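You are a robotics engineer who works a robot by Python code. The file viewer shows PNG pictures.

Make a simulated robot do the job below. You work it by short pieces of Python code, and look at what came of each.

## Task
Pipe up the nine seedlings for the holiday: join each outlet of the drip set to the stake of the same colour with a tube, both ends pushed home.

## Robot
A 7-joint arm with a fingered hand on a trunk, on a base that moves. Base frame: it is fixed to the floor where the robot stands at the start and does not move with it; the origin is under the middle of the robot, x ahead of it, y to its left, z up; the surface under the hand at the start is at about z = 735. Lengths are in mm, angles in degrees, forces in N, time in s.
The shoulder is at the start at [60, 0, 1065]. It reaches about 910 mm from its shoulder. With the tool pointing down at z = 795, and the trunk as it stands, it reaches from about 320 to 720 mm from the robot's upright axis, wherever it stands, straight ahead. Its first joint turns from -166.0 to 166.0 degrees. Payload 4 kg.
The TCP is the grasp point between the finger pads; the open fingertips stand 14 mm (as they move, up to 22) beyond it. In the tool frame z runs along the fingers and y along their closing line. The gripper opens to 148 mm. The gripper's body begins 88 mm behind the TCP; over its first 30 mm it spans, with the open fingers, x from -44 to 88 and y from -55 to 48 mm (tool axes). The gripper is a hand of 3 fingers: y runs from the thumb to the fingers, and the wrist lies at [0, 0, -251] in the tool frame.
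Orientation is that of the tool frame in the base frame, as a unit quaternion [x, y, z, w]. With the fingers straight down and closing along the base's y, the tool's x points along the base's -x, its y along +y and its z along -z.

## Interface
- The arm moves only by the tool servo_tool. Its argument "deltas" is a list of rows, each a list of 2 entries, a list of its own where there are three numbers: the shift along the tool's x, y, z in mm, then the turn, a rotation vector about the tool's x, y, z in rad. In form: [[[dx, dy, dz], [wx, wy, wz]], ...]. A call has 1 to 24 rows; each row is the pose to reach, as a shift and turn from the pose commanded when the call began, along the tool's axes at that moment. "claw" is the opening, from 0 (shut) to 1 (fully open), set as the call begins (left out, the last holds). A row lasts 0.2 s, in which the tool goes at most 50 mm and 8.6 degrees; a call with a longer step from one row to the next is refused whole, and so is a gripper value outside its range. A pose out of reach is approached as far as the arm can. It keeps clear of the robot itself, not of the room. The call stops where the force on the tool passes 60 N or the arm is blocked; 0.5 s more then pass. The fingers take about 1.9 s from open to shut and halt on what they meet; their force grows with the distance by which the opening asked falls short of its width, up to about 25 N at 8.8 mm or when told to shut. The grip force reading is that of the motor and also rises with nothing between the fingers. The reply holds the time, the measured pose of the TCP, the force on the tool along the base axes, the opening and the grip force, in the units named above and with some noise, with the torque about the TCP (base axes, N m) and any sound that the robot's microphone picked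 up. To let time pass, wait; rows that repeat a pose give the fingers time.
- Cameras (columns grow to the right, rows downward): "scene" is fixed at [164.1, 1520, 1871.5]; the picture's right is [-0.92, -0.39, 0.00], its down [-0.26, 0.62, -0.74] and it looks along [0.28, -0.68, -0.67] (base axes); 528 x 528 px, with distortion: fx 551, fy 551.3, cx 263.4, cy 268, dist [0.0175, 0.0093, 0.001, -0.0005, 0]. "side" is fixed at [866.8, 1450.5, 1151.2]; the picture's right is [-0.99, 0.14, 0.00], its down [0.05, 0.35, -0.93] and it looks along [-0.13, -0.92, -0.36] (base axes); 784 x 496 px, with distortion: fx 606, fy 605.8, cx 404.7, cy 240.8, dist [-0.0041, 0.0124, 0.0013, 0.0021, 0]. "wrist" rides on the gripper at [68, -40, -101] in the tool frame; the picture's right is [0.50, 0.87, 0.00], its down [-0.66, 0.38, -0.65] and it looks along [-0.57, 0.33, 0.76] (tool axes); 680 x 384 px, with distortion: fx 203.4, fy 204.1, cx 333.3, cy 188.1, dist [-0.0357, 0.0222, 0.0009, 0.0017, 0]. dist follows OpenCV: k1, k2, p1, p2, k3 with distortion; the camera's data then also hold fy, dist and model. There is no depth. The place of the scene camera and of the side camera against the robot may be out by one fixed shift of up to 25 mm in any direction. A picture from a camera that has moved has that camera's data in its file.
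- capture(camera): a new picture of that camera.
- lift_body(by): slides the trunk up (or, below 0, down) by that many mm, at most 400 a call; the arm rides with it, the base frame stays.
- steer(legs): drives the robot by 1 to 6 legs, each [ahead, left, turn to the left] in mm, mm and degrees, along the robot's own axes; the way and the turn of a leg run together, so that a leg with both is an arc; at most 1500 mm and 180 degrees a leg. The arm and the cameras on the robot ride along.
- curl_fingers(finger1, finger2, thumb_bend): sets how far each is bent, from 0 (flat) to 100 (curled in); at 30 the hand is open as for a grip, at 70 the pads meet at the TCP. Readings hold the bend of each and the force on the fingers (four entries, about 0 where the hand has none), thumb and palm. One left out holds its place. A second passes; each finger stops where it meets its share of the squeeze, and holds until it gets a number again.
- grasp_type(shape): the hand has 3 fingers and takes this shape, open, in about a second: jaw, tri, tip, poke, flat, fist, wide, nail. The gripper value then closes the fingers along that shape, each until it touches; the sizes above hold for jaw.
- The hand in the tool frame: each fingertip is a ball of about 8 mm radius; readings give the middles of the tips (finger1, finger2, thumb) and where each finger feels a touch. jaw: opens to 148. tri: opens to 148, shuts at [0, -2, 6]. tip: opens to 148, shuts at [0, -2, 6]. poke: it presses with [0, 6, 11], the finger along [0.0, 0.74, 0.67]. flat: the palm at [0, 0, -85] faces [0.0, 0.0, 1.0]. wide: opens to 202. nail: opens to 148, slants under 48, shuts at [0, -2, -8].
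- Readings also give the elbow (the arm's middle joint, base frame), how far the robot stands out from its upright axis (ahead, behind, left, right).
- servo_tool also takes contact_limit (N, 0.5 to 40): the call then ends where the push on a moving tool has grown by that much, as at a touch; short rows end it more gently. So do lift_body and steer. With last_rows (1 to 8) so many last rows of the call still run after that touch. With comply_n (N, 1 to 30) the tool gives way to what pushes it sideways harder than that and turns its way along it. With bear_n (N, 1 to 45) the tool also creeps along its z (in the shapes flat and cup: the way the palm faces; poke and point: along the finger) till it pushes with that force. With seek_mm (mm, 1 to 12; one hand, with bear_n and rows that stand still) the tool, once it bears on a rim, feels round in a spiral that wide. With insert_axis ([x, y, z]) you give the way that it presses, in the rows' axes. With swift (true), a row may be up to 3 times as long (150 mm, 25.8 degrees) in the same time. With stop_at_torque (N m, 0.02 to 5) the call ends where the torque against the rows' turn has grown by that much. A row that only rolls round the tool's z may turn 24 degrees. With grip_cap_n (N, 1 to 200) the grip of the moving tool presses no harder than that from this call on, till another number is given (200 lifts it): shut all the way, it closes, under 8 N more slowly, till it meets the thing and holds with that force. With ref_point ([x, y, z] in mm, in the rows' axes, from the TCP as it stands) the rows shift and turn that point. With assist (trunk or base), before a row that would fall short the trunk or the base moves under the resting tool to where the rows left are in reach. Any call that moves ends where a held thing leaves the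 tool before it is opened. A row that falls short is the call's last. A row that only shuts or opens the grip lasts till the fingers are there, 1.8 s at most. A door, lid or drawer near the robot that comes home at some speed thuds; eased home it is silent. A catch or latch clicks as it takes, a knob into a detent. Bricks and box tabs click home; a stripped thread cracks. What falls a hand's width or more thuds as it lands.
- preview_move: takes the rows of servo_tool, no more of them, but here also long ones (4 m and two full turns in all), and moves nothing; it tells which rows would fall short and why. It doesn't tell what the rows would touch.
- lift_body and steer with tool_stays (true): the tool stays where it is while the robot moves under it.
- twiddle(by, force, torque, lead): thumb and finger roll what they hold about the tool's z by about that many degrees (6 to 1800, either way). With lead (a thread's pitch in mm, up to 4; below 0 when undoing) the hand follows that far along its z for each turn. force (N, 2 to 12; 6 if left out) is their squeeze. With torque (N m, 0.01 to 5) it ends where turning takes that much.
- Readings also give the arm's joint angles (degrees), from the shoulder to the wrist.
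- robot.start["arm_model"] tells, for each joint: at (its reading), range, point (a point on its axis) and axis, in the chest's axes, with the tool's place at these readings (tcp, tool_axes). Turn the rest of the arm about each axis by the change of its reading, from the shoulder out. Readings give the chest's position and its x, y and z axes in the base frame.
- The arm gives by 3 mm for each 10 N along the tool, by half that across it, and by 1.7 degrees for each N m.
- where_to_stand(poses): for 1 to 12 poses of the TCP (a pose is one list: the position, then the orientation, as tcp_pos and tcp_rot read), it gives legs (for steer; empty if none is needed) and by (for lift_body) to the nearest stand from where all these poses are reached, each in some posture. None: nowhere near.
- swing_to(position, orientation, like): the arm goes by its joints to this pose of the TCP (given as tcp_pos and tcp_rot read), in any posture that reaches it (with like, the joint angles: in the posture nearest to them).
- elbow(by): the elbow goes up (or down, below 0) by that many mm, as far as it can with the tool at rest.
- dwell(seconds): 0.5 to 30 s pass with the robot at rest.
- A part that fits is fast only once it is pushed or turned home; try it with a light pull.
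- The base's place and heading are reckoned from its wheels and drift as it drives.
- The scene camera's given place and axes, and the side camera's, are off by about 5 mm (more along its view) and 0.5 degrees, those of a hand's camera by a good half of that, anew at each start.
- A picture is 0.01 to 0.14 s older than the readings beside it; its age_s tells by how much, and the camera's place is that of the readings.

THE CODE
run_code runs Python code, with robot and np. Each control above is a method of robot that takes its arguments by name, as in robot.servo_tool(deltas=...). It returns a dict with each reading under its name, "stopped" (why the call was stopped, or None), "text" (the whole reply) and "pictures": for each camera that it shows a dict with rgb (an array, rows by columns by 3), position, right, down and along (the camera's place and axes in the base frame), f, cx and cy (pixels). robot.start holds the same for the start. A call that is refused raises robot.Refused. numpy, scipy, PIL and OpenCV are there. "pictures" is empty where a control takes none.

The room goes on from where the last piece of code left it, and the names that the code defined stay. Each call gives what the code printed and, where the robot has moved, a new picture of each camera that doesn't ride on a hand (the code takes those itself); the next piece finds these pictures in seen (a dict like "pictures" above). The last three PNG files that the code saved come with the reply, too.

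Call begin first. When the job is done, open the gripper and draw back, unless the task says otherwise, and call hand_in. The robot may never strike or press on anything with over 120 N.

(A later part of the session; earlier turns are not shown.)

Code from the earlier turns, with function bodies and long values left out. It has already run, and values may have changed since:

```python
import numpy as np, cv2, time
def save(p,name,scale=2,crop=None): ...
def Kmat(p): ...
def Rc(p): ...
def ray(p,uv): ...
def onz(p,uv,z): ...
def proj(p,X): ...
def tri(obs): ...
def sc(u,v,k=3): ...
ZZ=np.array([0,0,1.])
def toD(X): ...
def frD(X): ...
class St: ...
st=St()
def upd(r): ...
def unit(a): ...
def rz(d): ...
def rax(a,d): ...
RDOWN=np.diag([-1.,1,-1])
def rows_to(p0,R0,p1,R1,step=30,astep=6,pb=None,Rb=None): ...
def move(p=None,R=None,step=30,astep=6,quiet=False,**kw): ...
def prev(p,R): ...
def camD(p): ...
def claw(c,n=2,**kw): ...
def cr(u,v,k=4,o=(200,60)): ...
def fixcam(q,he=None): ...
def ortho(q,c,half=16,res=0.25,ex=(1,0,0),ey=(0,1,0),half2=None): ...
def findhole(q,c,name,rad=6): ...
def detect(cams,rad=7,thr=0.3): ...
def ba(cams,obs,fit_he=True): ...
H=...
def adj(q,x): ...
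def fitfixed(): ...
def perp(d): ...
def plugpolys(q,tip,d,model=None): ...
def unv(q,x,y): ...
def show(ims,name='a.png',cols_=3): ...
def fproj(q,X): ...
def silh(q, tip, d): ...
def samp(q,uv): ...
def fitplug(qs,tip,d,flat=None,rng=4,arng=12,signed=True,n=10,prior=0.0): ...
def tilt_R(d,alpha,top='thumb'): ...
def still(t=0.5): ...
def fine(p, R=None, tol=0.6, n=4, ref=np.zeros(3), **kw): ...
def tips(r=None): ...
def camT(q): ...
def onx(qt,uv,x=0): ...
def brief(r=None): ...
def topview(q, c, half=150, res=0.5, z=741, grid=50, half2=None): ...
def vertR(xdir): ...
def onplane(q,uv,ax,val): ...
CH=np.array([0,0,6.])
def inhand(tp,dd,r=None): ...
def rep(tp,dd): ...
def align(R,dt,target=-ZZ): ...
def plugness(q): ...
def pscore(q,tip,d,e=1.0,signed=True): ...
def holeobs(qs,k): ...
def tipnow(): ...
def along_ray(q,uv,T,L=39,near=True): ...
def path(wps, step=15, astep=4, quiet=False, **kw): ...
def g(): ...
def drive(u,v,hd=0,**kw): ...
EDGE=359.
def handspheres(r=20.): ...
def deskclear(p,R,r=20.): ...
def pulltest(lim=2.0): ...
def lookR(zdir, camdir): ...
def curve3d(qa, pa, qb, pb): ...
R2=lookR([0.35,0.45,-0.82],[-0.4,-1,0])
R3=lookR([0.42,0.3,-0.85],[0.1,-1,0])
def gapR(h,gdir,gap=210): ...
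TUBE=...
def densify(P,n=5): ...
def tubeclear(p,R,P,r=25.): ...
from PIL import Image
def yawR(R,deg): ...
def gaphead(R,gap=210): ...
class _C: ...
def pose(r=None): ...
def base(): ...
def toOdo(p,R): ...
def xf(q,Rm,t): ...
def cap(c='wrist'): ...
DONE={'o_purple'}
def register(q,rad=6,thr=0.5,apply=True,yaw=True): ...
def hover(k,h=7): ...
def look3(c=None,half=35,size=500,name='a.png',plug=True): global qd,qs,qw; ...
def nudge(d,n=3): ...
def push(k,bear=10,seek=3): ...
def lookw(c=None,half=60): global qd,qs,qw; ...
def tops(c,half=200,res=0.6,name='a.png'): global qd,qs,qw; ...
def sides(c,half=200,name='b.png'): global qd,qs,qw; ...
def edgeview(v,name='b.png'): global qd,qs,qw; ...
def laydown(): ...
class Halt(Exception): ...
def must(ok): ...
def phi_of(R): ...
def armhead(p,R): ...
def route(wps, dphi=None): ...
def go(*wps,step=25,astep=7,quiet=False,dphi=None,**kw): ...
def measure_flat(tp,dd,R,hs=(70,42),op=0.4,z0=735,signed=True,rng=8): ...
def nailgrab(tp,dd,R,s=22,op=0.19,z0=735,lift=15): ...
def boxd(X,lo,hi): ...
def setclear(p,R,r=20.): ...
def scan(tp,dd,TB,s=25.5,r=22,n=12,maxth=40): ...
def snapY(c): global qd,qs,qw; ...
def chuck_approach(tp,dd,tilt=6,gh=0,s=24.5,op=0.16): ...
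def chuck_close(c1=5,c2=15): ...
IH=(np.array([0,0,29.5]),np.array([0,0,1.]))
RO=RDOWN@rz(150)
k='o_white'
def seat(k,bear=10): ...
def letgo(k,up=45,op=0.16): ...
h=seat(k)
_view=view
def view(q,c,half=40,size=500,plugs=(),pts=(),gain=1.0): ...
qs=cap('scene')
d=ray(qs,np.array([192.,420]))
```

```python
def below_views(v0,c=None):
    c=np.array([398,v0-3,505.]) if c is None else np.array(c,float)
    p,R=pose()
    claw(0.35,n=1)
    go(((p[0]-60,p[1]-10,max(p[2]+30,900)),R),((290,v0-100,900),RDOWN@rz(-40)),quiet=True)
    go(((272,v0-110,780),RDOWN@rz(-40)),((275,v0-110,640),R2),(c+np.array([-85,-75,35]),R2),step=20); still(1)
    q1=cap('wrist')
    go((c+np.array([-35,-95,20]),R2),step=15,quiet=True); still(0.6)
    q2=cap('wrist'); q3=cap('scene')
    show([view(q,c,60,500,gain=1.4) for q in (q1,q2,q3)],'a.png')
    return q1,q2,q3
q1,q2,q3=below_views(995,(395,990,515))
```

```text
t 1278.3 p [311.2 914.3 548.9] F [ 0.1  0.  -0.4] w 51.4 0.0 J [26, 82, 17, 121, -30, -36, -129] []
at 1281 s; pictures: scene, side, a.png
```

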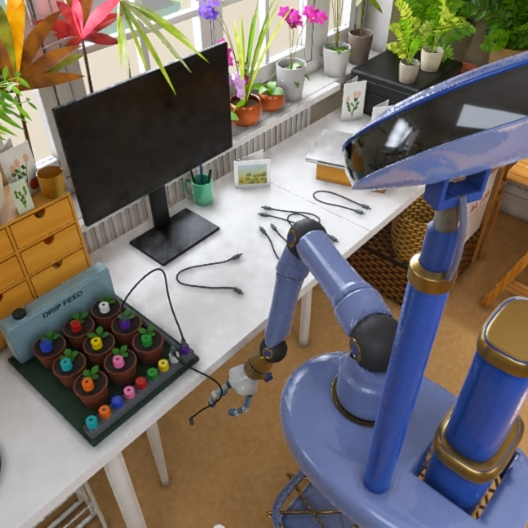

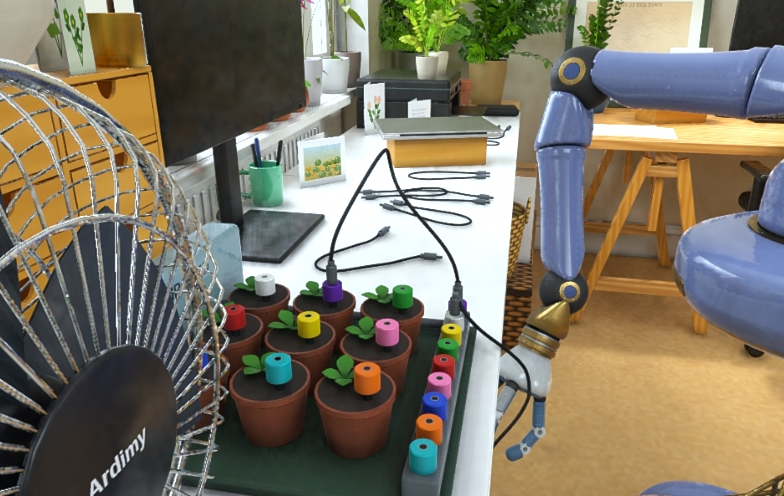

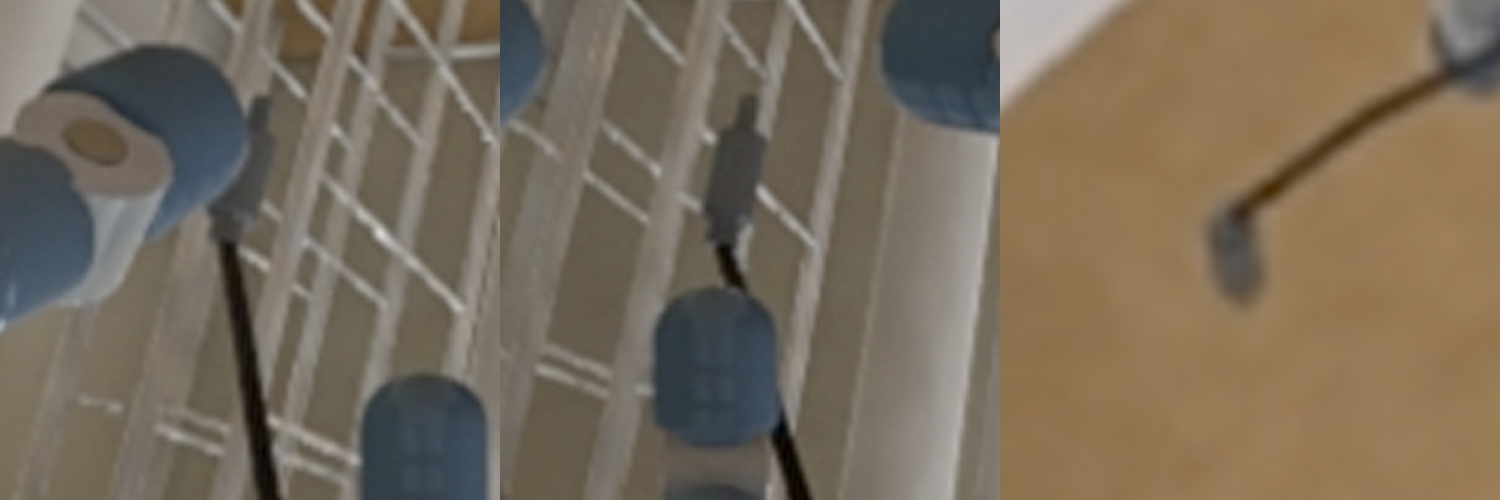

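```python
Xt,e1=tri([(q1,unv(q1,262,98)),(q2,unv(q2,250,96))])
Xc,e2=tri([(q1,unv(q1,226,243)),(q2,unv(q2,222,243))])
print(Xt,Xc,e1,e2,np.linalg.norm(Xt-Xc),unit(Xt-Xc).round(2).tolist())
tp,dd,s_=fitplug([q1,q2],Xt,unit(Xt-Xc),signed=False,rng=2,arng=5,prior=0.1); print(tp,dd.round(2).tolist(),s_)
qd=cap('side')
show([view(q,tp-dd*19,60,450,plugs=[(tp,dd)],gain=1.4) for q in (q1,q2,q3)],'a.png')
Image.fromarray(cv2.resize(q1['rgb'],None,fx=1.5,fy=1.5,interpolation=cv2.INTER_CUBIC)).save('b.png')
TB=curve3d(qd,[(470,322),(490,339),(510,354),(524,370),(530,390),(524,410),(510,428),(497,443)],q3,[(180,360),(191,369),(204,374),(214,379),(220,386),(221,394),(213,403),(202,410),(191,418)]); print(TB)
```

```text
[402.4 989.  474.4] [402.7 990.2 513.5] [array([-0.1,  0.3]), array([ 0.1, -0.3])] [array([-0.1,  0.2]), array([ 0.1, -0.2])] 39.112433453823215 [-0.01, -0.03, -1.0]
[402.4 989.4 474.6] [-0.02, -0.01, -1.0] 1.3080021012210363
[[394.1 993.3 783.7]
 [369.2 980.3 755.3]
 [343.1 949.  717.5]
 [323.  936.6 687.4]
 [313.2 946.5 663.6]
 [319.6 967.1 645.4]
 [336.1 978.6 622.4]
 [351.6 984.8 600. ]]
at 1281 s; pictures: a.png, b.png
```

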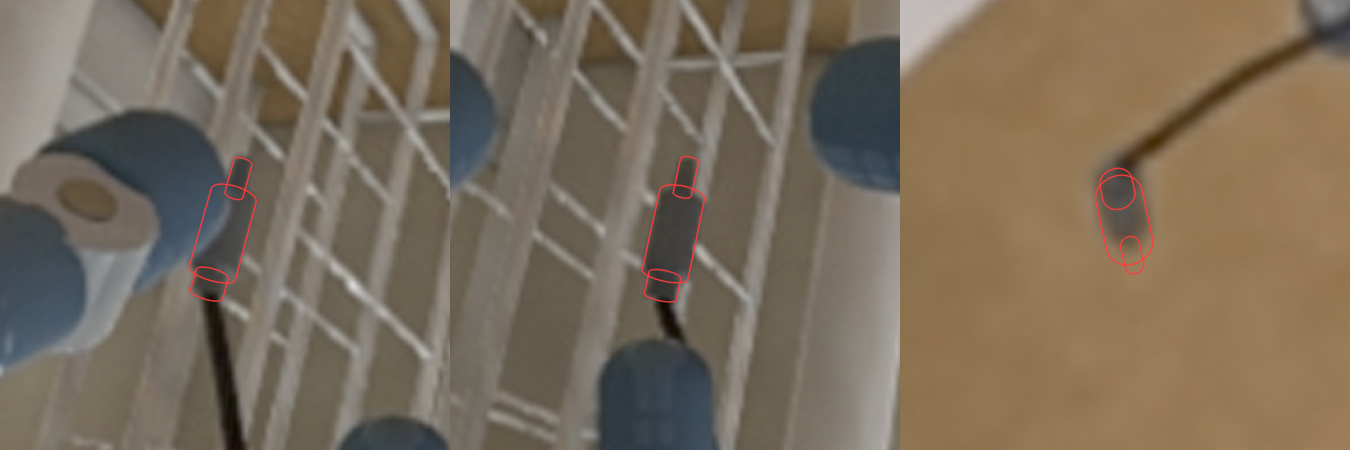

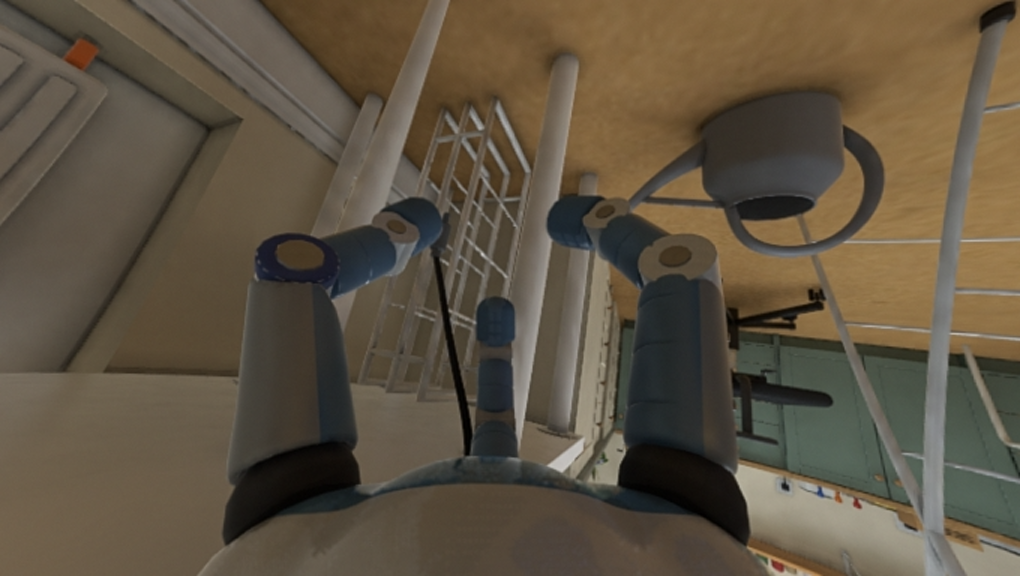

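```python
TB=np.r_[[tp-dd*39],TB[::-1]]
def scan2(tp,dd,TB,s=26.5,n=14,dmin=12,tmin=0):
    c=tp-dd*s; out=[]
    for th in range(20,46,2):
        for az in list(range(-170,-85,8))+list(range(90,175,8)):
            h=np.array([np.sin(np.radians(th))*np.cos(np.radians(az)),np.sin(np.radians(th))*np.sin(np.radians(az)),np.cos(np.radians(th))])
            for tw in (-15,0,15,30):
                R,gd=gapR(h,-dd,210); R=R@rz(tw); p=c-R@CH
                X=p+np.array([[0,0,-251.],[0,0,-200]])@R.T
                dc=min(deskclear(p,R,28)[0],(np.hypot(np.maximum(EDGE-X[:,0],0),np.maximum(705-X[:,2],0))-np.array([50,40])).min())
                if dc<dmin: continue
                tc=min(tubeclear(p,R,TB,22)[0],tubeclear(p,R,TB,14.5)[0]+2)
                if tc>tmin: out.append((th,az,tw,round(float(dc),1),round(float(tc),1)))
    out.sort()
    for o in out[:n]: print(o)
scan2(tp,dd,TB,n=30,tmin=-3)
```

```text
(34, 138, 15, 12.9, -1.0)
(34, 138, 30, 12.9, -2.9)
(36, 138, 15, 18.3, 0.3)
(36, 138, 30, 18.3, -0.2)
(38, 138, 15, 23.7, 2.2)
(38, 138, 30, 23.7, 2.8)
(40, -138, 0, 29.1, -2.7)
(40, -130, -15, 12.6, 1.5)
(40, 130, 15, 12.6, 4.9)
(40, 130, 30, 12.6, 3.4)
(40, 138, 15, 29.1, 4.5)
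(40, 138, 30, 29.1, 3.4)
(40, 146, 15, 40.4, -2.6)
(40, 146, 30, 40.4, -0.4)
(42, -138, -15, 34.9, -2.8)
(42, -138, 0, 34.9, -1.0)
(42, -130, -15, 17.8, 4.3)
(42, -130, 0, 17.8, -1.1)
(42, 130, 0, 17.8, -1.1)
(42, 130, 15, 17.8, 4.6)
(42, 130, 30, 17.8, 3.1)
(42, 138, 0, 34.9, -2.0)
(42, 138, 15, 34.9, 4.6)
(42, 138, 30, 34.9, 3.0)
(42, 146, 0, 46.8, -1.4)
(42, 146, 15, 46.8, 0.2)
(42, 146, 30, 46.8, 2.2)
(44, -138, -15, 40.8, 0.5)
(44, -138, 0, 40.8, 1.2)
(44, -130, -15, 23.3, 4.3)
at 1281 s; pictures: none, as the robot has not moved
```

```python
def hdir(th,az): return np.array([np.sin(np.radians(th))*np.cos(np.radians(az)),np.sin(np.radians(th))*np.sin(np.radians(az)),np.cos(np.radians(th))])
def second_R(th,az,tw):
    R,gd=gapR(hdir(th,az),ZZ,210); R=R@rz(tw); gd=R@np.array([np.cos(np.radians(210)),np.sin(np.radians(210)),0]); return R,gd
def close_views(tp,dd,R,gd,s=26.5,offs=(50,24),Q0=()):
    Q=list(Q0)
    for o in offs:
        c=tp-dd*s
        go((c-gd*o-R@CH,R),step=10,quiet=True); still(0.7); Q.append(cap('wrist'))
        t1,d1,s_=fitplug(Q[-3:],tp,dd,signed=False,rng=3,arng=5,prior=0.08); print(t1,d1.round(2).tolist(),round(s_,2),'shift',t1-tp); tp,dd=t1,d1
    show([view(q,tp-dd*19,40,450,plugs=[(tp,dd)],gain=1.5) for q in Q[-3:]],'a.png')
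    return tp,dd,Q
Rg,gd=second_R(36,138,15); print(phi_of(Rg),gd)
claw(0.32,n=1)
c=tp-dd*26.5
Rm=second_R(25,180,0)[0]
go(((290,890,545),R2),((265,985,545),Rm),(c-gd*85-Rg@CH,Rg),step=15)
tp,dd,Q=close_views(tp,dd,Rg,gd,Q0=[q2]); brief()
```

```text
27.0 [ 0.4 -0.7  0.6]
t 1287.0 p [ 367.9 1052.9  459.6] F [0.3 0.4 0.6] w 47.1 0.0 J [-20, 107, 40, 69, 65, -69, -130] []
[399.7 984.4 476.1] [-0.03, -0.0, -1.0] 1.04 shift [-2.7 -4.9  1.6]
[399.7 984.5 476.4] [-0.03, 0.01, -1.0] 1.47 shift [0.  0.1 0.2]
t 1290.8 p [ 387.4 1003.7  494.2] F [-0.1  0.1 -0. ] w 47.1 0.1 J [-11, 99, 38, 82, 63, -69, -128] []
at 1291 s; pictures: scene, side, a.png
```

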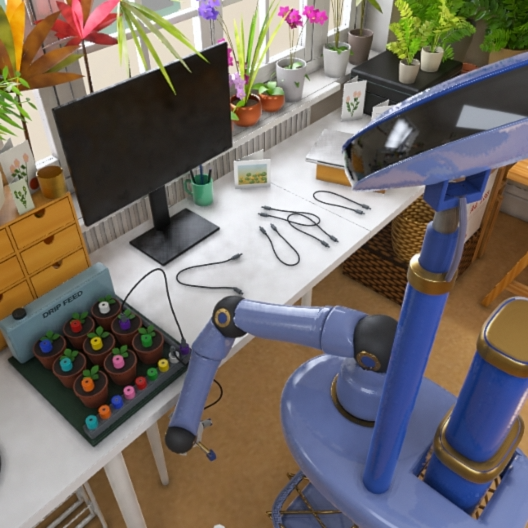

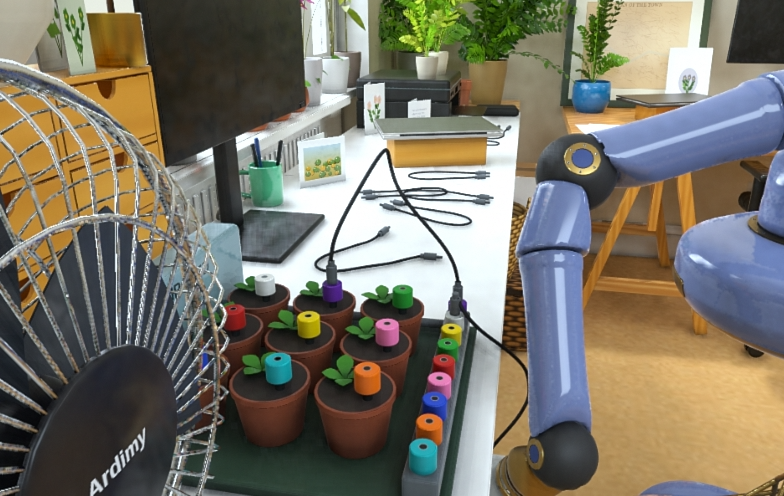

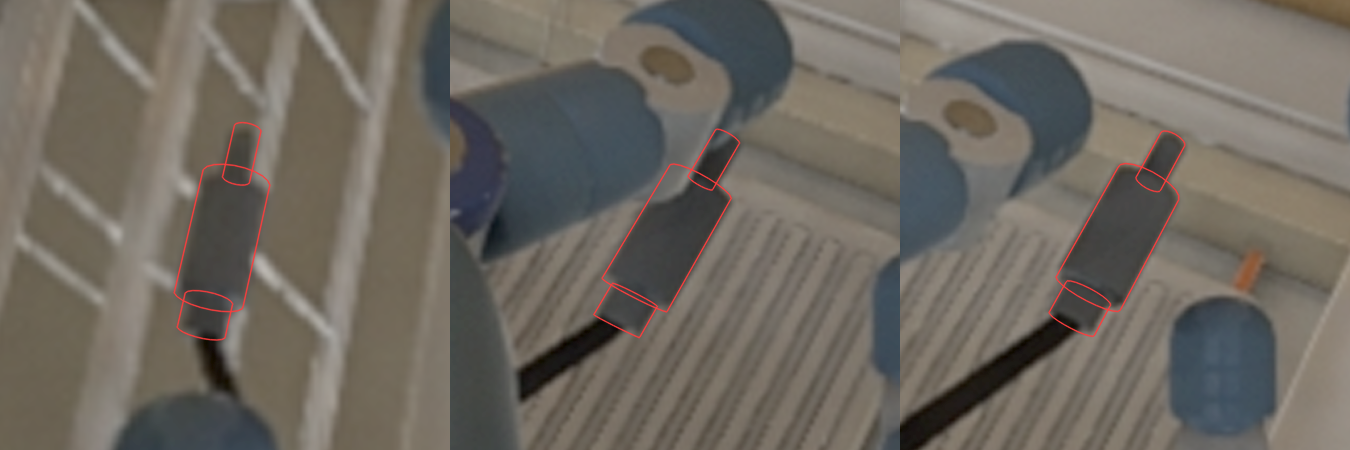

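```python
def second_in(tp,dd,R,gd,s=26.5,bias=0.0):
    c=tp-dd*s+gd*bias
    must(path([(c-gd*3-R@CH,R)],step=5,quiet=True)); print('err',fine(c,R,ref=CH,tol=0.7,n=4)); still(0.5)
    qa=cap('wrist'); claw(0.2,n=2); still(0.5); qb=cap('wrist')
    show([view(q,tp-dd*19,40,450,plugs=[(tp,dd)],gain=1.5) for q in (qa,qb)],'a.png'); rep(tp,dd)
second_in(tp,dd,Rg,gd)
```

```text
err [ 0.4 -0.1 -0.4]
tip in tool [15.3  4.1 27.7] dir [0.59, 0.15, 0.79] theta 37 axis at z=6: [-0.7  0.   6. ] s=27.3
at 1298 s; pictures: scene, side, a.png
```

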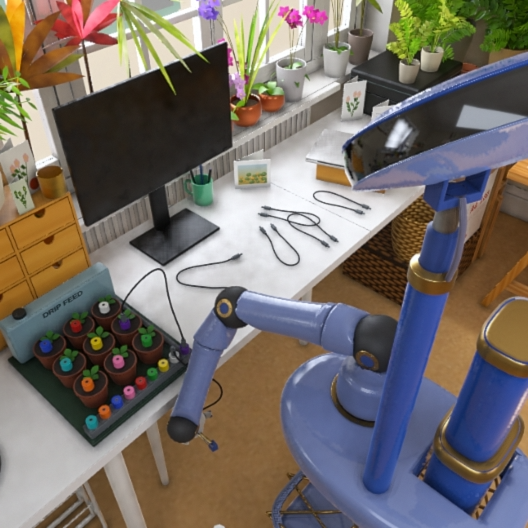

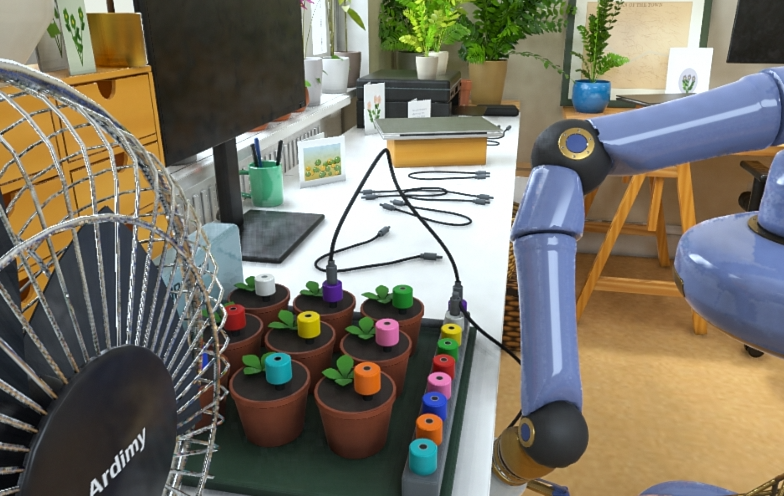

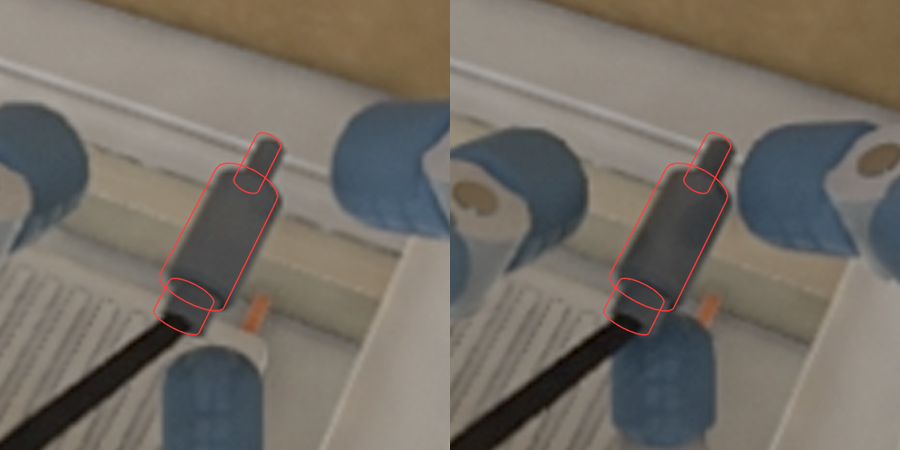

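```python
chuck_close(3,10); still(0.5)
qw=cap('wrist'); p,R=pose()
show([view(qw,p+R[:,2]*10,35,600,gain=1.6)],'a.png')
```

```text
w 8.0 [[13.1, 6.6, 5.7], [-10.0, 6.4, 5.4], [0.2, -11.7, 6.5]] [2.4, 3.2] 3.1
w 9.3 [[12.0, 7.1, 5.0], [-10.0, 6.1, 6.5], [-0.4, -9.6, 5.2]] [8.3, 8.9] 8.7
[[7.6, 5.1, 5.7], [-4.4, 4.0, 5.4], [-0.1, -3.9, 5.0]]
at 1301 s; pictures: scene, side, a.png
```

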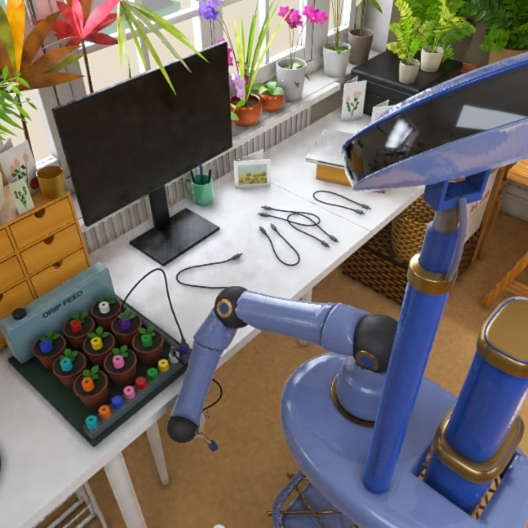

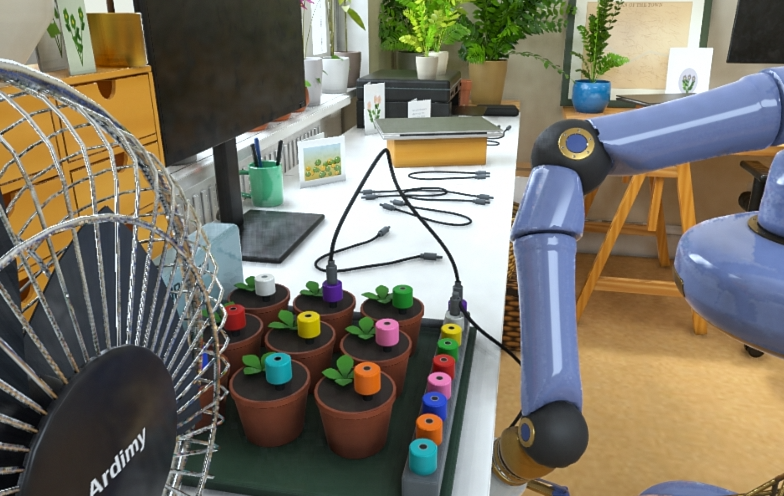

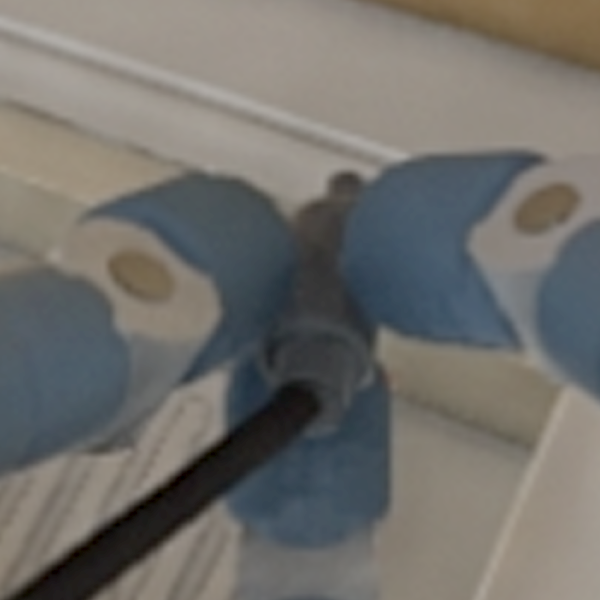

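```python
def bring_up(v,phi):
    Rv_=RDOWN@rz(phi); p,R=pose()
    go(((310,v,520),R),((265,v,640),Rv_),((262,v,760),Rv_),((290,v,900),Rv_),step=15,astep=5); g()
def fit_hand(t0=(1,1.5,32),d0=(0.05,0.05,1),show_=True):
    global IH,qw,qd
    still(0.6); qw=cap('wrist'); qd=cap('side'); p,R=pose()
    t=p+R@np.array(t0,float); d=R@unit(d0)
    if show_: show([view(qd,t-d*19,35,600,plugs=[(t,d)]),view(qw,t-d*19,35,600,plugs=[(t,d)],gain=1.6)],'a.png')
    IH=inhand(t,d)
bring_up(1030,27); fit_hand()
```

```text
t 1308.7 p [ 286.9 1029.5  900. ] F [-0.3  0.1  0. ] w 8.3 6.5 J [29, 59, 90, 118, 118, -76, -157] ['touch: [[7.1, 4.9, 5.4], [-6.2, 4.7, 4.6], [-0.2, -3.7, 5.0]]']
w 8.3 [[12.0, 7.1, 5.0], [-11.0, 6.1, 6.4], [-0.5, -10.1, 6.0]] [6.3, 6.6] 5.5
at 1310 s; pictures: scene, side, a.png
```

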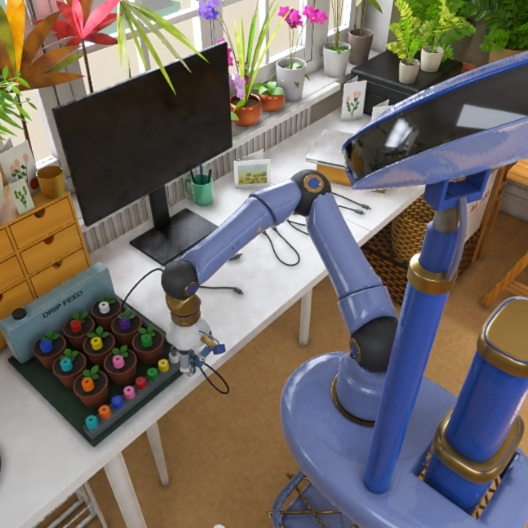

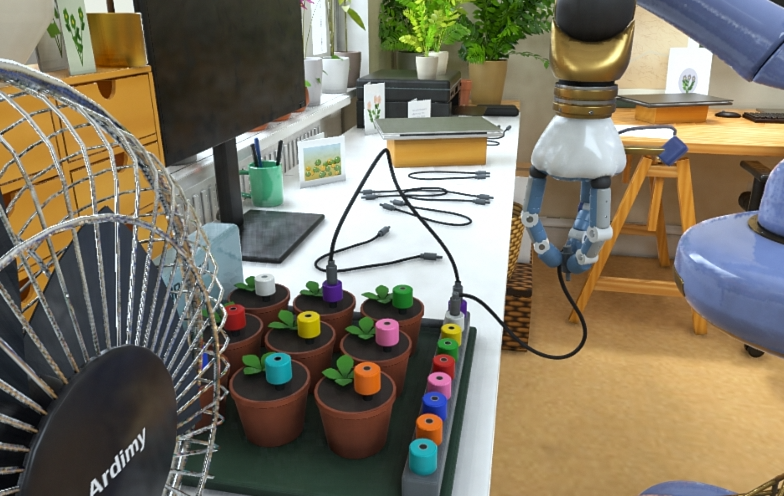

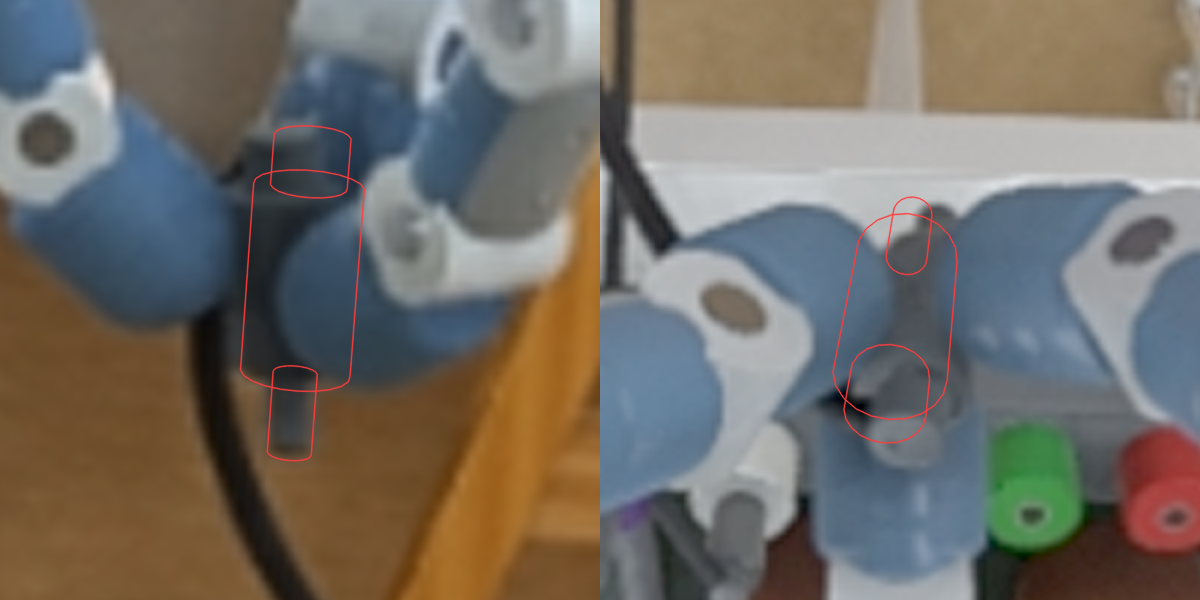

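```python
def tri_hand(tip_side,tip_wr,col_side,col_wr,off=600):
    global IH
    Xt,e1=tri([(qd,unv(qd,*tip_side)),(qw,unv(qw,tip_wr[0]-off,tip_wr[1]))])
    Xc,e2=tri([(qd,unv(qd,*col_side)),(qw,unv(qw,col_wr[0]-off,col_wr[1]))])
    print(e1,e2,'len %.1f'%np.linalg.norm(Xt-Xc)); d=unit(Xt-Xc); t=(Xt+Xc)/2+d*19.3; rep(t,d); IH=inhand(t,d); return t,d
t,d=tri_hand((290,445),(932,222),(283,135),(905,437))
print([(j['range']) for j in robot.start['arm_model']['joints']] if 'joints' in robot.start['arm_model'] else robot.start['arm_model'])
p0,R0=pose()
def prevpath(wps,step=60,astep=14):
    a,Ra=pose(); pb,Rb=a,Ra; rows=[]
    for p,R in route(wps):
        rows+=rows_to(a,Ra,p,R,step,astep,pb,Rb); a,Ra=p,R
    print(len(rows),robot.preview_move(deltas=rows[:24])['text'])
prevpath([((330,1030,1090),RDOWN@rz(50)),((450,1060,1060),RDOWN@rz(90)),((540,1060,1000),RDOWN@rz(90))])
```

```text
[array([0.1, 0.1]), array([-0.1,  0.2])] [array([0.2, 0.2]), array([-0.1,  0.4])] len 37.8
tip in tool [ 2.1  3.8 30.4] dir [0.13, 0.02, 0.99] theta 8 axis at z=6: [-1.1  3.2  6. ] s=24.6
{'at': [17.2, 6.29, -20.47, 122.81, 2.8, 51.32, -129.3], 'range': [[-164.0, 164.0], [-84.0, 118.0], [-147.0, 147.0], [2.0, 147.0], [-164.0, 164.0], [-115.0, 115.0], [-172.0, 172.0]], 'point': [[60.0, 0.0, -161.7], [60.0, 0.0, 0.2], [70.5, -3.3, 100.6], [123.9, -33.2, 331.0], [205.2, -97.4, 294.8], [338.0, -206.2, 157.4], [338.0, -206.2, 87.4]], 'axis': [[0.0, 0.0, -1.0], [0.2957, 0.9553, 0.0], [0.1046, -0.0324, 0.994], [0.6092, 0.7921, -0.0383], [0.604, -0.4947, -0.6249], [0.6335, 0.7737, -0.0002], [0.0, -0.0002, -1.0]], 'slides': [False, False, False, False, False, False, False], 'tcp': [338.0, -206.3, -93.3], 'tool_axes': [[-1.0, 0.0002, 0.0], [0.0002, 1.0, -0.0002], [0.0, -0.0002, -1.0]]}
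9 every row is in reach
fingertips at the last pose, as now bent (base frame): [[862.0, 840.0, 997.0], [854.0, 818.0, 996.0], [843.0, 834.0, 996.0]]
at 1310 s; pictures: scene, side
```

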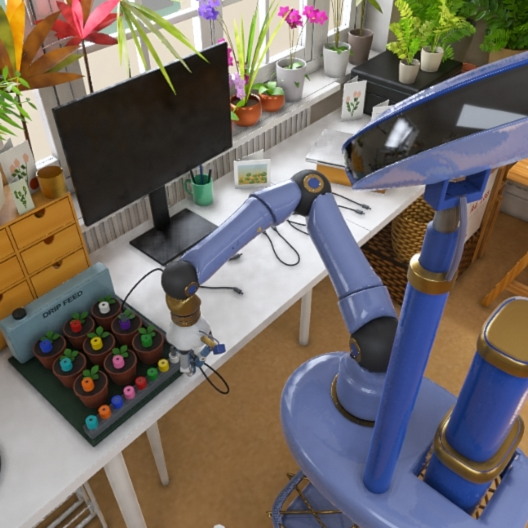

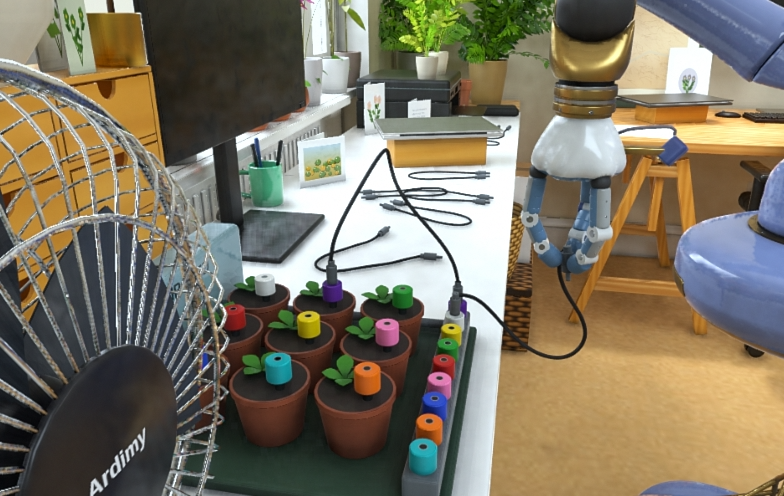

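```python
go(((330,1030,1090),RDOWN@rz(50)),((450,1060,1070),RDOWN@rz(90)),step=15,astep=5); g()
must(drive(20,830,tool_stays=True)); g()
go(((560,1060,1000),RDOWN@rz(90)),((625,1040,940),RDOWN@rz(90)),step=12); g(); still()
qw=register(cap('wrist')); print(toD(st.r['elbow']))
Image.fromarray(qw['rgb']).save('a_wrist.png')
```

```text
t 1314.7 p [ 452.6 1059.2 1070.6] F [-0.1  0.5 -0.3] w 8.1 8.3 J [6, 52, 77, 58, 129, -100, -128] ['touch: [[6.4, 5.2, 6.0], [-6.0, 4.1, 5.2], [0.1, -3.8, 4.7]]']
w 8.1 [[12.2, 6.6, 6.3], [-11.0, 6.1, 6.4], [-0.5, -10.1, 6.0]] [6.5, 7.0] 6.2
base [ 21.2 833.2   0.6] t 1317.9 p [ 451.9 1060.9 1072. ] F [ 0.3 -0.3 -0.2] w 7.9 8.0 J [25, 41, 90, 90, 139, -90, -114] ['touch: [[6.5, 5.2, 5.6], [-5.9, 3.8, 5.4], [-0.8, -4.4, 5.4]]']
w 7.9 [[11.7, 6.5, 5.4], [-11.0, 6.1, 6.4], [-0.5, -10.1, 6.0]] [7.0, 7.4] 6.7
t 1322.2 p [ 625.2 1039.9  939.3] F [-0.   1.   1.2] w 8.8 7.1 J [10, 63, 71, 62, 122, -87, -132] ['touch: [[6.4, 5.6, 7.3], [-5.7, 4.0, 5.0], [-0.3, -4.4, 5.0]]']
w 8.8 [[11.7, 6.5, 5.4], [-11.0, 6.1, 6.4], [0.2, -9.5, 5.2]] [6.5, 6.7] 6.0
reg [('s_green', [2.0, -5.2]), ('s_red', [2.2, -5.0])]
shift [ 2.2 -5.1] yaw 0.01 n 2
[ 387.3  820.7 1185.9]
at 1323 s; pictures: scene, side, a_wrist.png
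```

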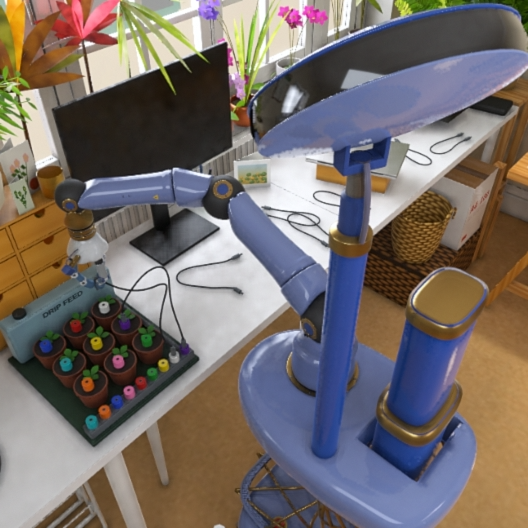

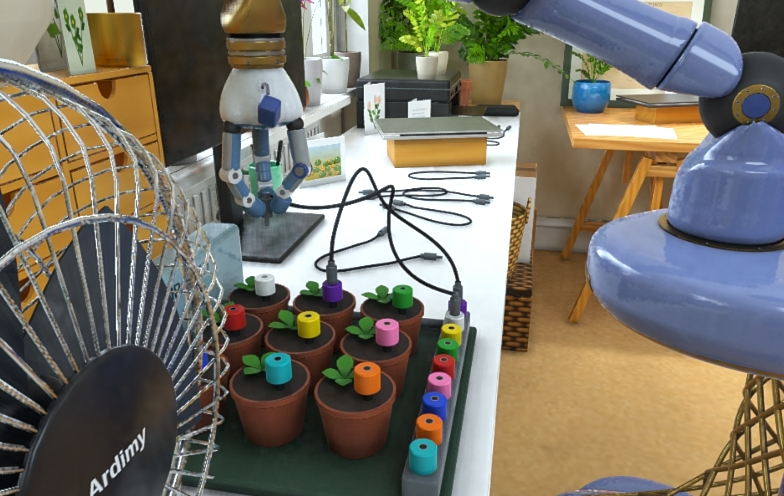

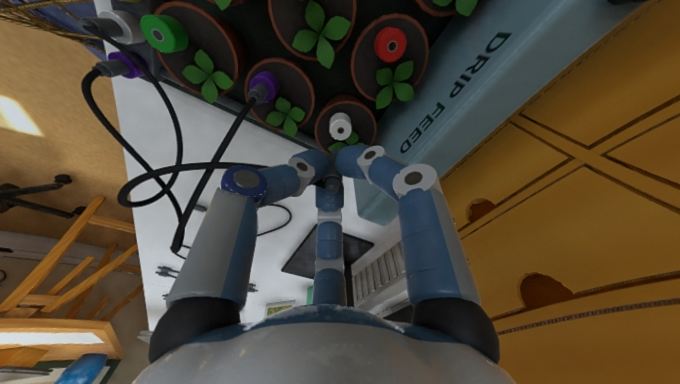

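```python
def approach(k):
    p,R=pose(); Rs=align(R,IH[1])
    go((H[k]+ZZ*26-Rs@IH[0],Rs),step=10,astep=4,quiet=True); still(); register(cap('wrist'),rad=5)
    hover(k); look3(); g()
k='s_white'; approach(k)
```

```text
reg [('s_white', [0.2, 1.2]), ('s_red', [-0.8, 1.5])]
shift [-0.4  1.4] yaw 0.09 n 2
hover err [-0.9  0.2 -0.7]
w 8.8 [[11.7, 6.5, 5.4], [-11.0, 6.1, 6.4], [0.2, -9.5, 5.2]] [6.5, 6.8] 6.1
at 1329 s; pictures: scene, side, a.png
```

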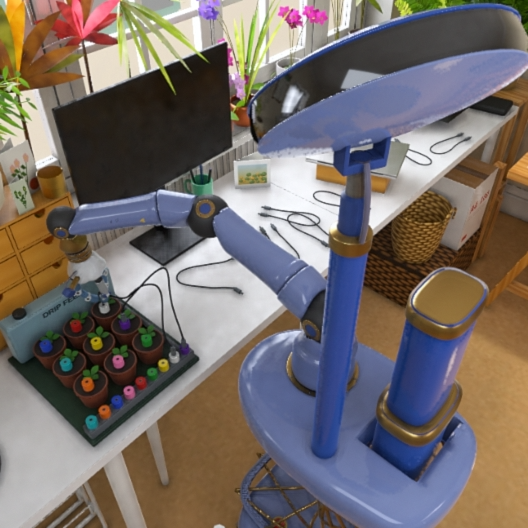

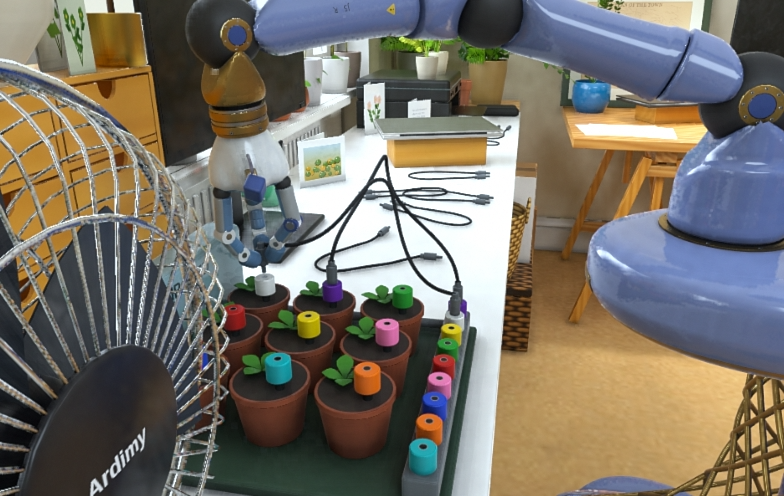

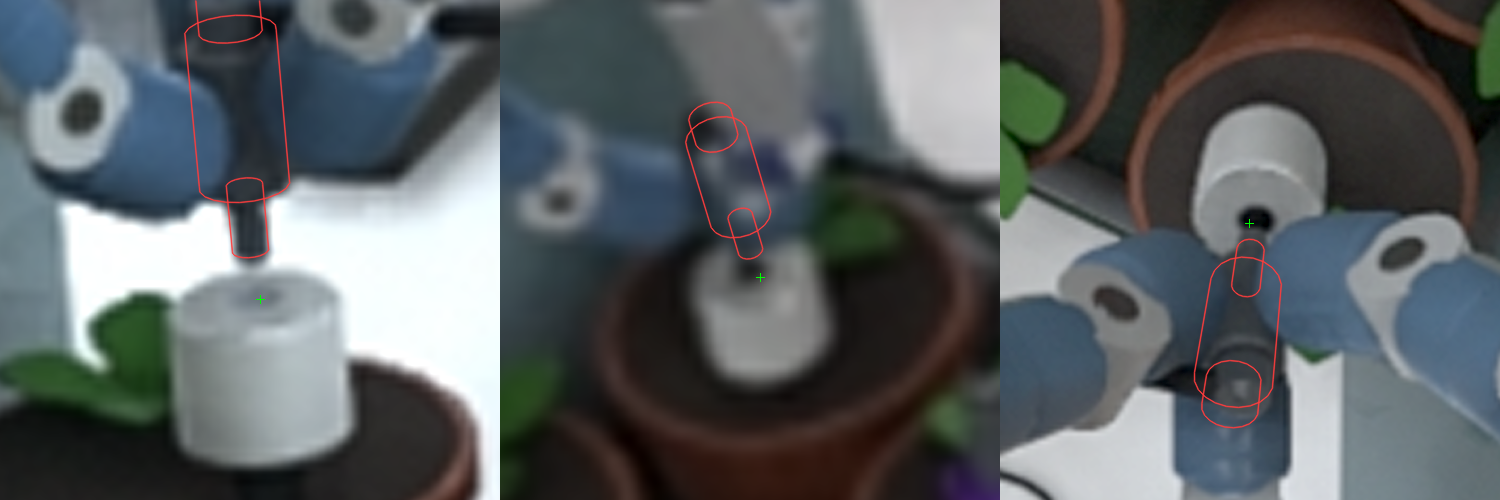

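```python
def finish(k,up=45):
    h=seat(k)
    if h and 'snap' in str(h):
        if pulltest(): letgo(k,up)
        else: print('PULL FAILED')
    else: print('NO SNAP')
    look3(H[k]+ZZ*12,plug=False)
claw(0,n=3,grip_cap_n=14); g(); finish(k)
```

```text
w 8.3 [[11.7, 6.5, 5.4], [-11.0, 6.1, 6.4], [0.5, -8.7, 4.6]] [8.3, 8.9] 8.0
touch: tip rel [ 0.8  0.6 -3.6] stopped in row 14: the force on the tool changed by as much as was asked; the commanded pose now lies on the row's line, as far along as the tool got [-0.  -0.5  1.2] None
w 8.8 [[12.0, 6.2, 5.6], [-10.0, 5.9, 4.8], [0.5, -8.7, 4.6]] [13.2, 13.4] 13.0
seek: tip rel [ 1.3 -0.5 -9.7]
t 1340.9 p [ 642.8 1029.8  858.3] F [-0.5 -0.3  5.8] w 7.2 14.1 J [3, 70, 64, 57, 116, -87, -132] ['touch: [[6.7, 4.3, 5.7], [-6.1, 4.9, 5.2], [0.0, -4.4, 4.7]]', 'the tool went since the first touch: [-0.7, 0.2, -4.8]', 'heard: snap', 'stopped in row 6: it sank and bears again, or is held from two sides; the commanded pose is now the measured o']
w 7.2 [[11.1, 5.4, 4.9], [-11.4, 4.2, 6.4], [0.5, -8.7, 4.6]] [13.3, 12.7] 12.8
heard snap
pull [(858.5, 1.5), (858.5, 1.0), (858.8, -1.9), (858.8, -1.9), (858.4, -4.4)] None
at 1349 s; pictures: scene, side, a.png
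```

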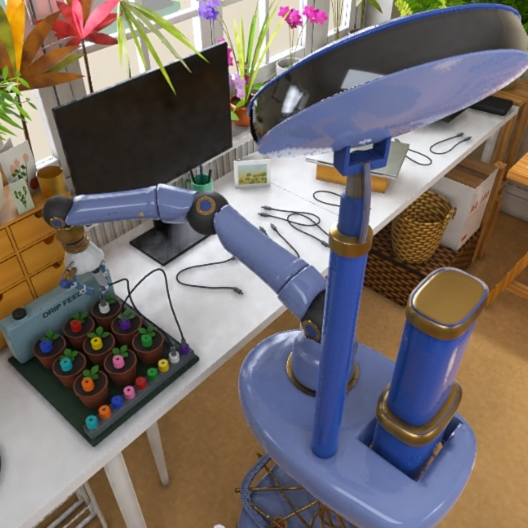

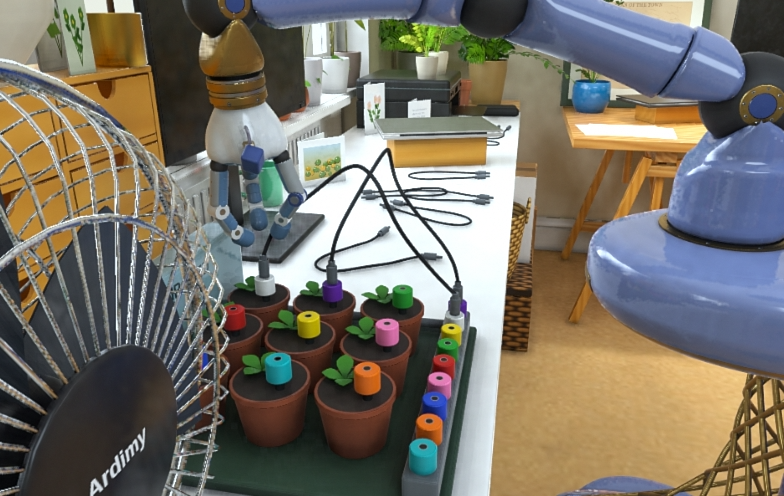

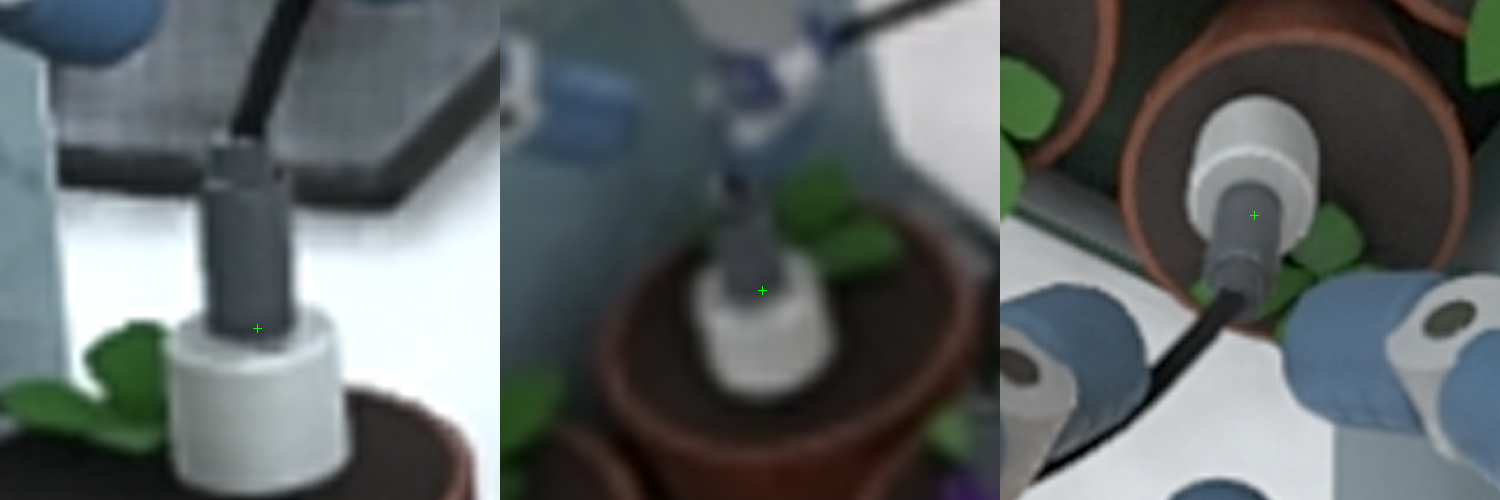

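```python
p,R=pose(); claw(0.35,n=1)
go((p+np.array([-5,25,70]),R),((560,1050,1070),RDOWN@rz(90)),((430,900,1130),RDOWN@rz(60)),step=20)
must(drive(-30,640)); 
p,R=pose(); print(p)
pos,quat=toOdo((380,660,1130),RDOWN@rz(30))
try:
    r=upd(robot.swing_to(position=pos,orientation=quat,like=[0,5,0,90,0,85,-60])); brief()
except robot.Refused as e: print(e)
```

```text
t 1355.3 p [ 430.5  897.9 1129.4] F [0.1 0.4 0.4] w 52.1 0.2 J [58, 44, 114, 97, 139, -101, -155] []
base [-29.  638.6   0.9] t 1357.3 p [ 376.9  712.  1128.9] F [-0.1 -0.3 -0.3] w 52.1 0.1 J [58, 44, 114, 97, 139, -101, -155] []
[ 376.9  712.  1128.9]
it found no way there; nothing moved
at 1357 s; pictures: scene, side
```

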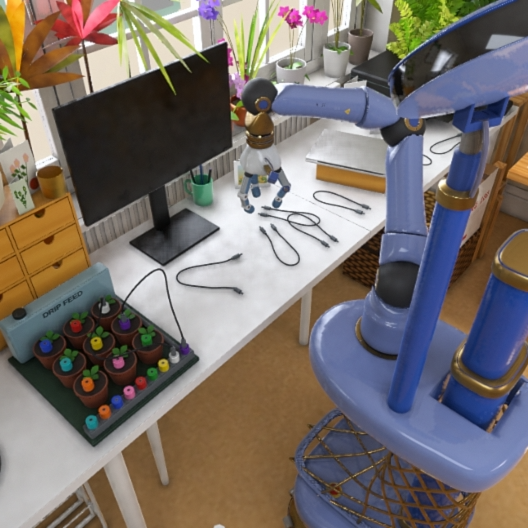

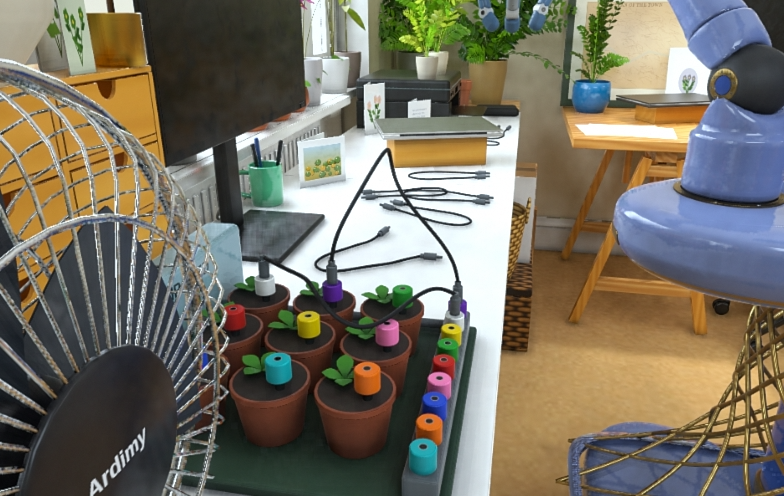

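```python
Rq=lookR(unit((0.72,0,-0.69)),(0,1,0))
go(((440,660,1000),Rq),step=20); print(toD(st.r['elbow']))
r=upd(robot.elbow(by=200)); brief(); print(toD(st.r['elbow']))
```

```text
t 1360.1 p [440.3 661.  999.7] F [-0.6  0.4  0.3] w 52.1 0.2 J [92, 37, 113, 145, 82, -42, -59] []
[  59.2  451.6 1319.7]
t 1361.4 p [440.4 661.  999.7] F [ 0.3  0.3 -0.3] w 52.1 0.0 J [130, 13, 138, 145, 81, -13, -50] ['out of reach, approached as far as the arm can: row 1']
[  12.7  589.8 1373.7]
at 1361 s; pictures: scene, side
```

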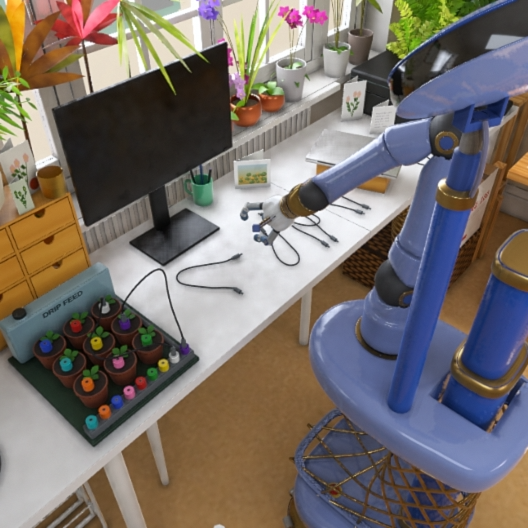

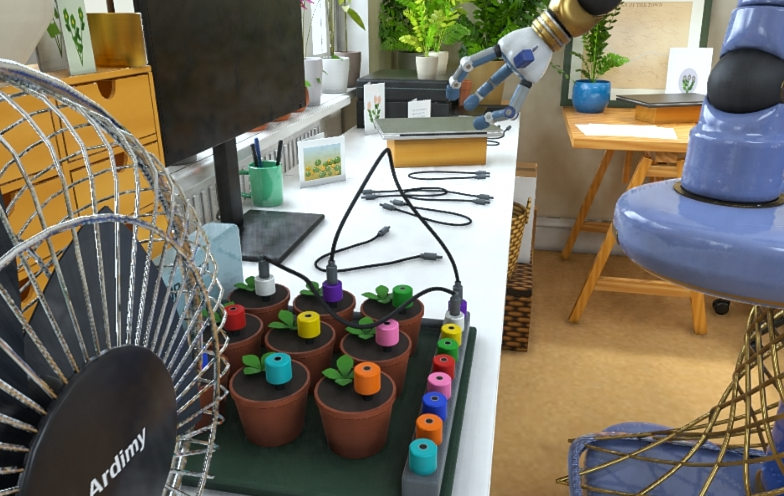

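```python
Rq2=lookR(unit((0.6,0,-0.8)),(0,1,0))
pos,quat=toOdo((460,650,1000),Rq2)
try:
    r=upd(robot.swing_to(position=pos,orientation=quat,like=[0,0,0,130,0,15,20])); brief()
except robot.Refused as e: print(e)
```

```text
t 1365.0 p [459.9 650.3 999.6] F [-0.3  0.4 -0.5] w 52.1 0.0 J [12, -5, 12, 135, 1, 13, 31] []
at 1365 s; pictures: scene, side
```

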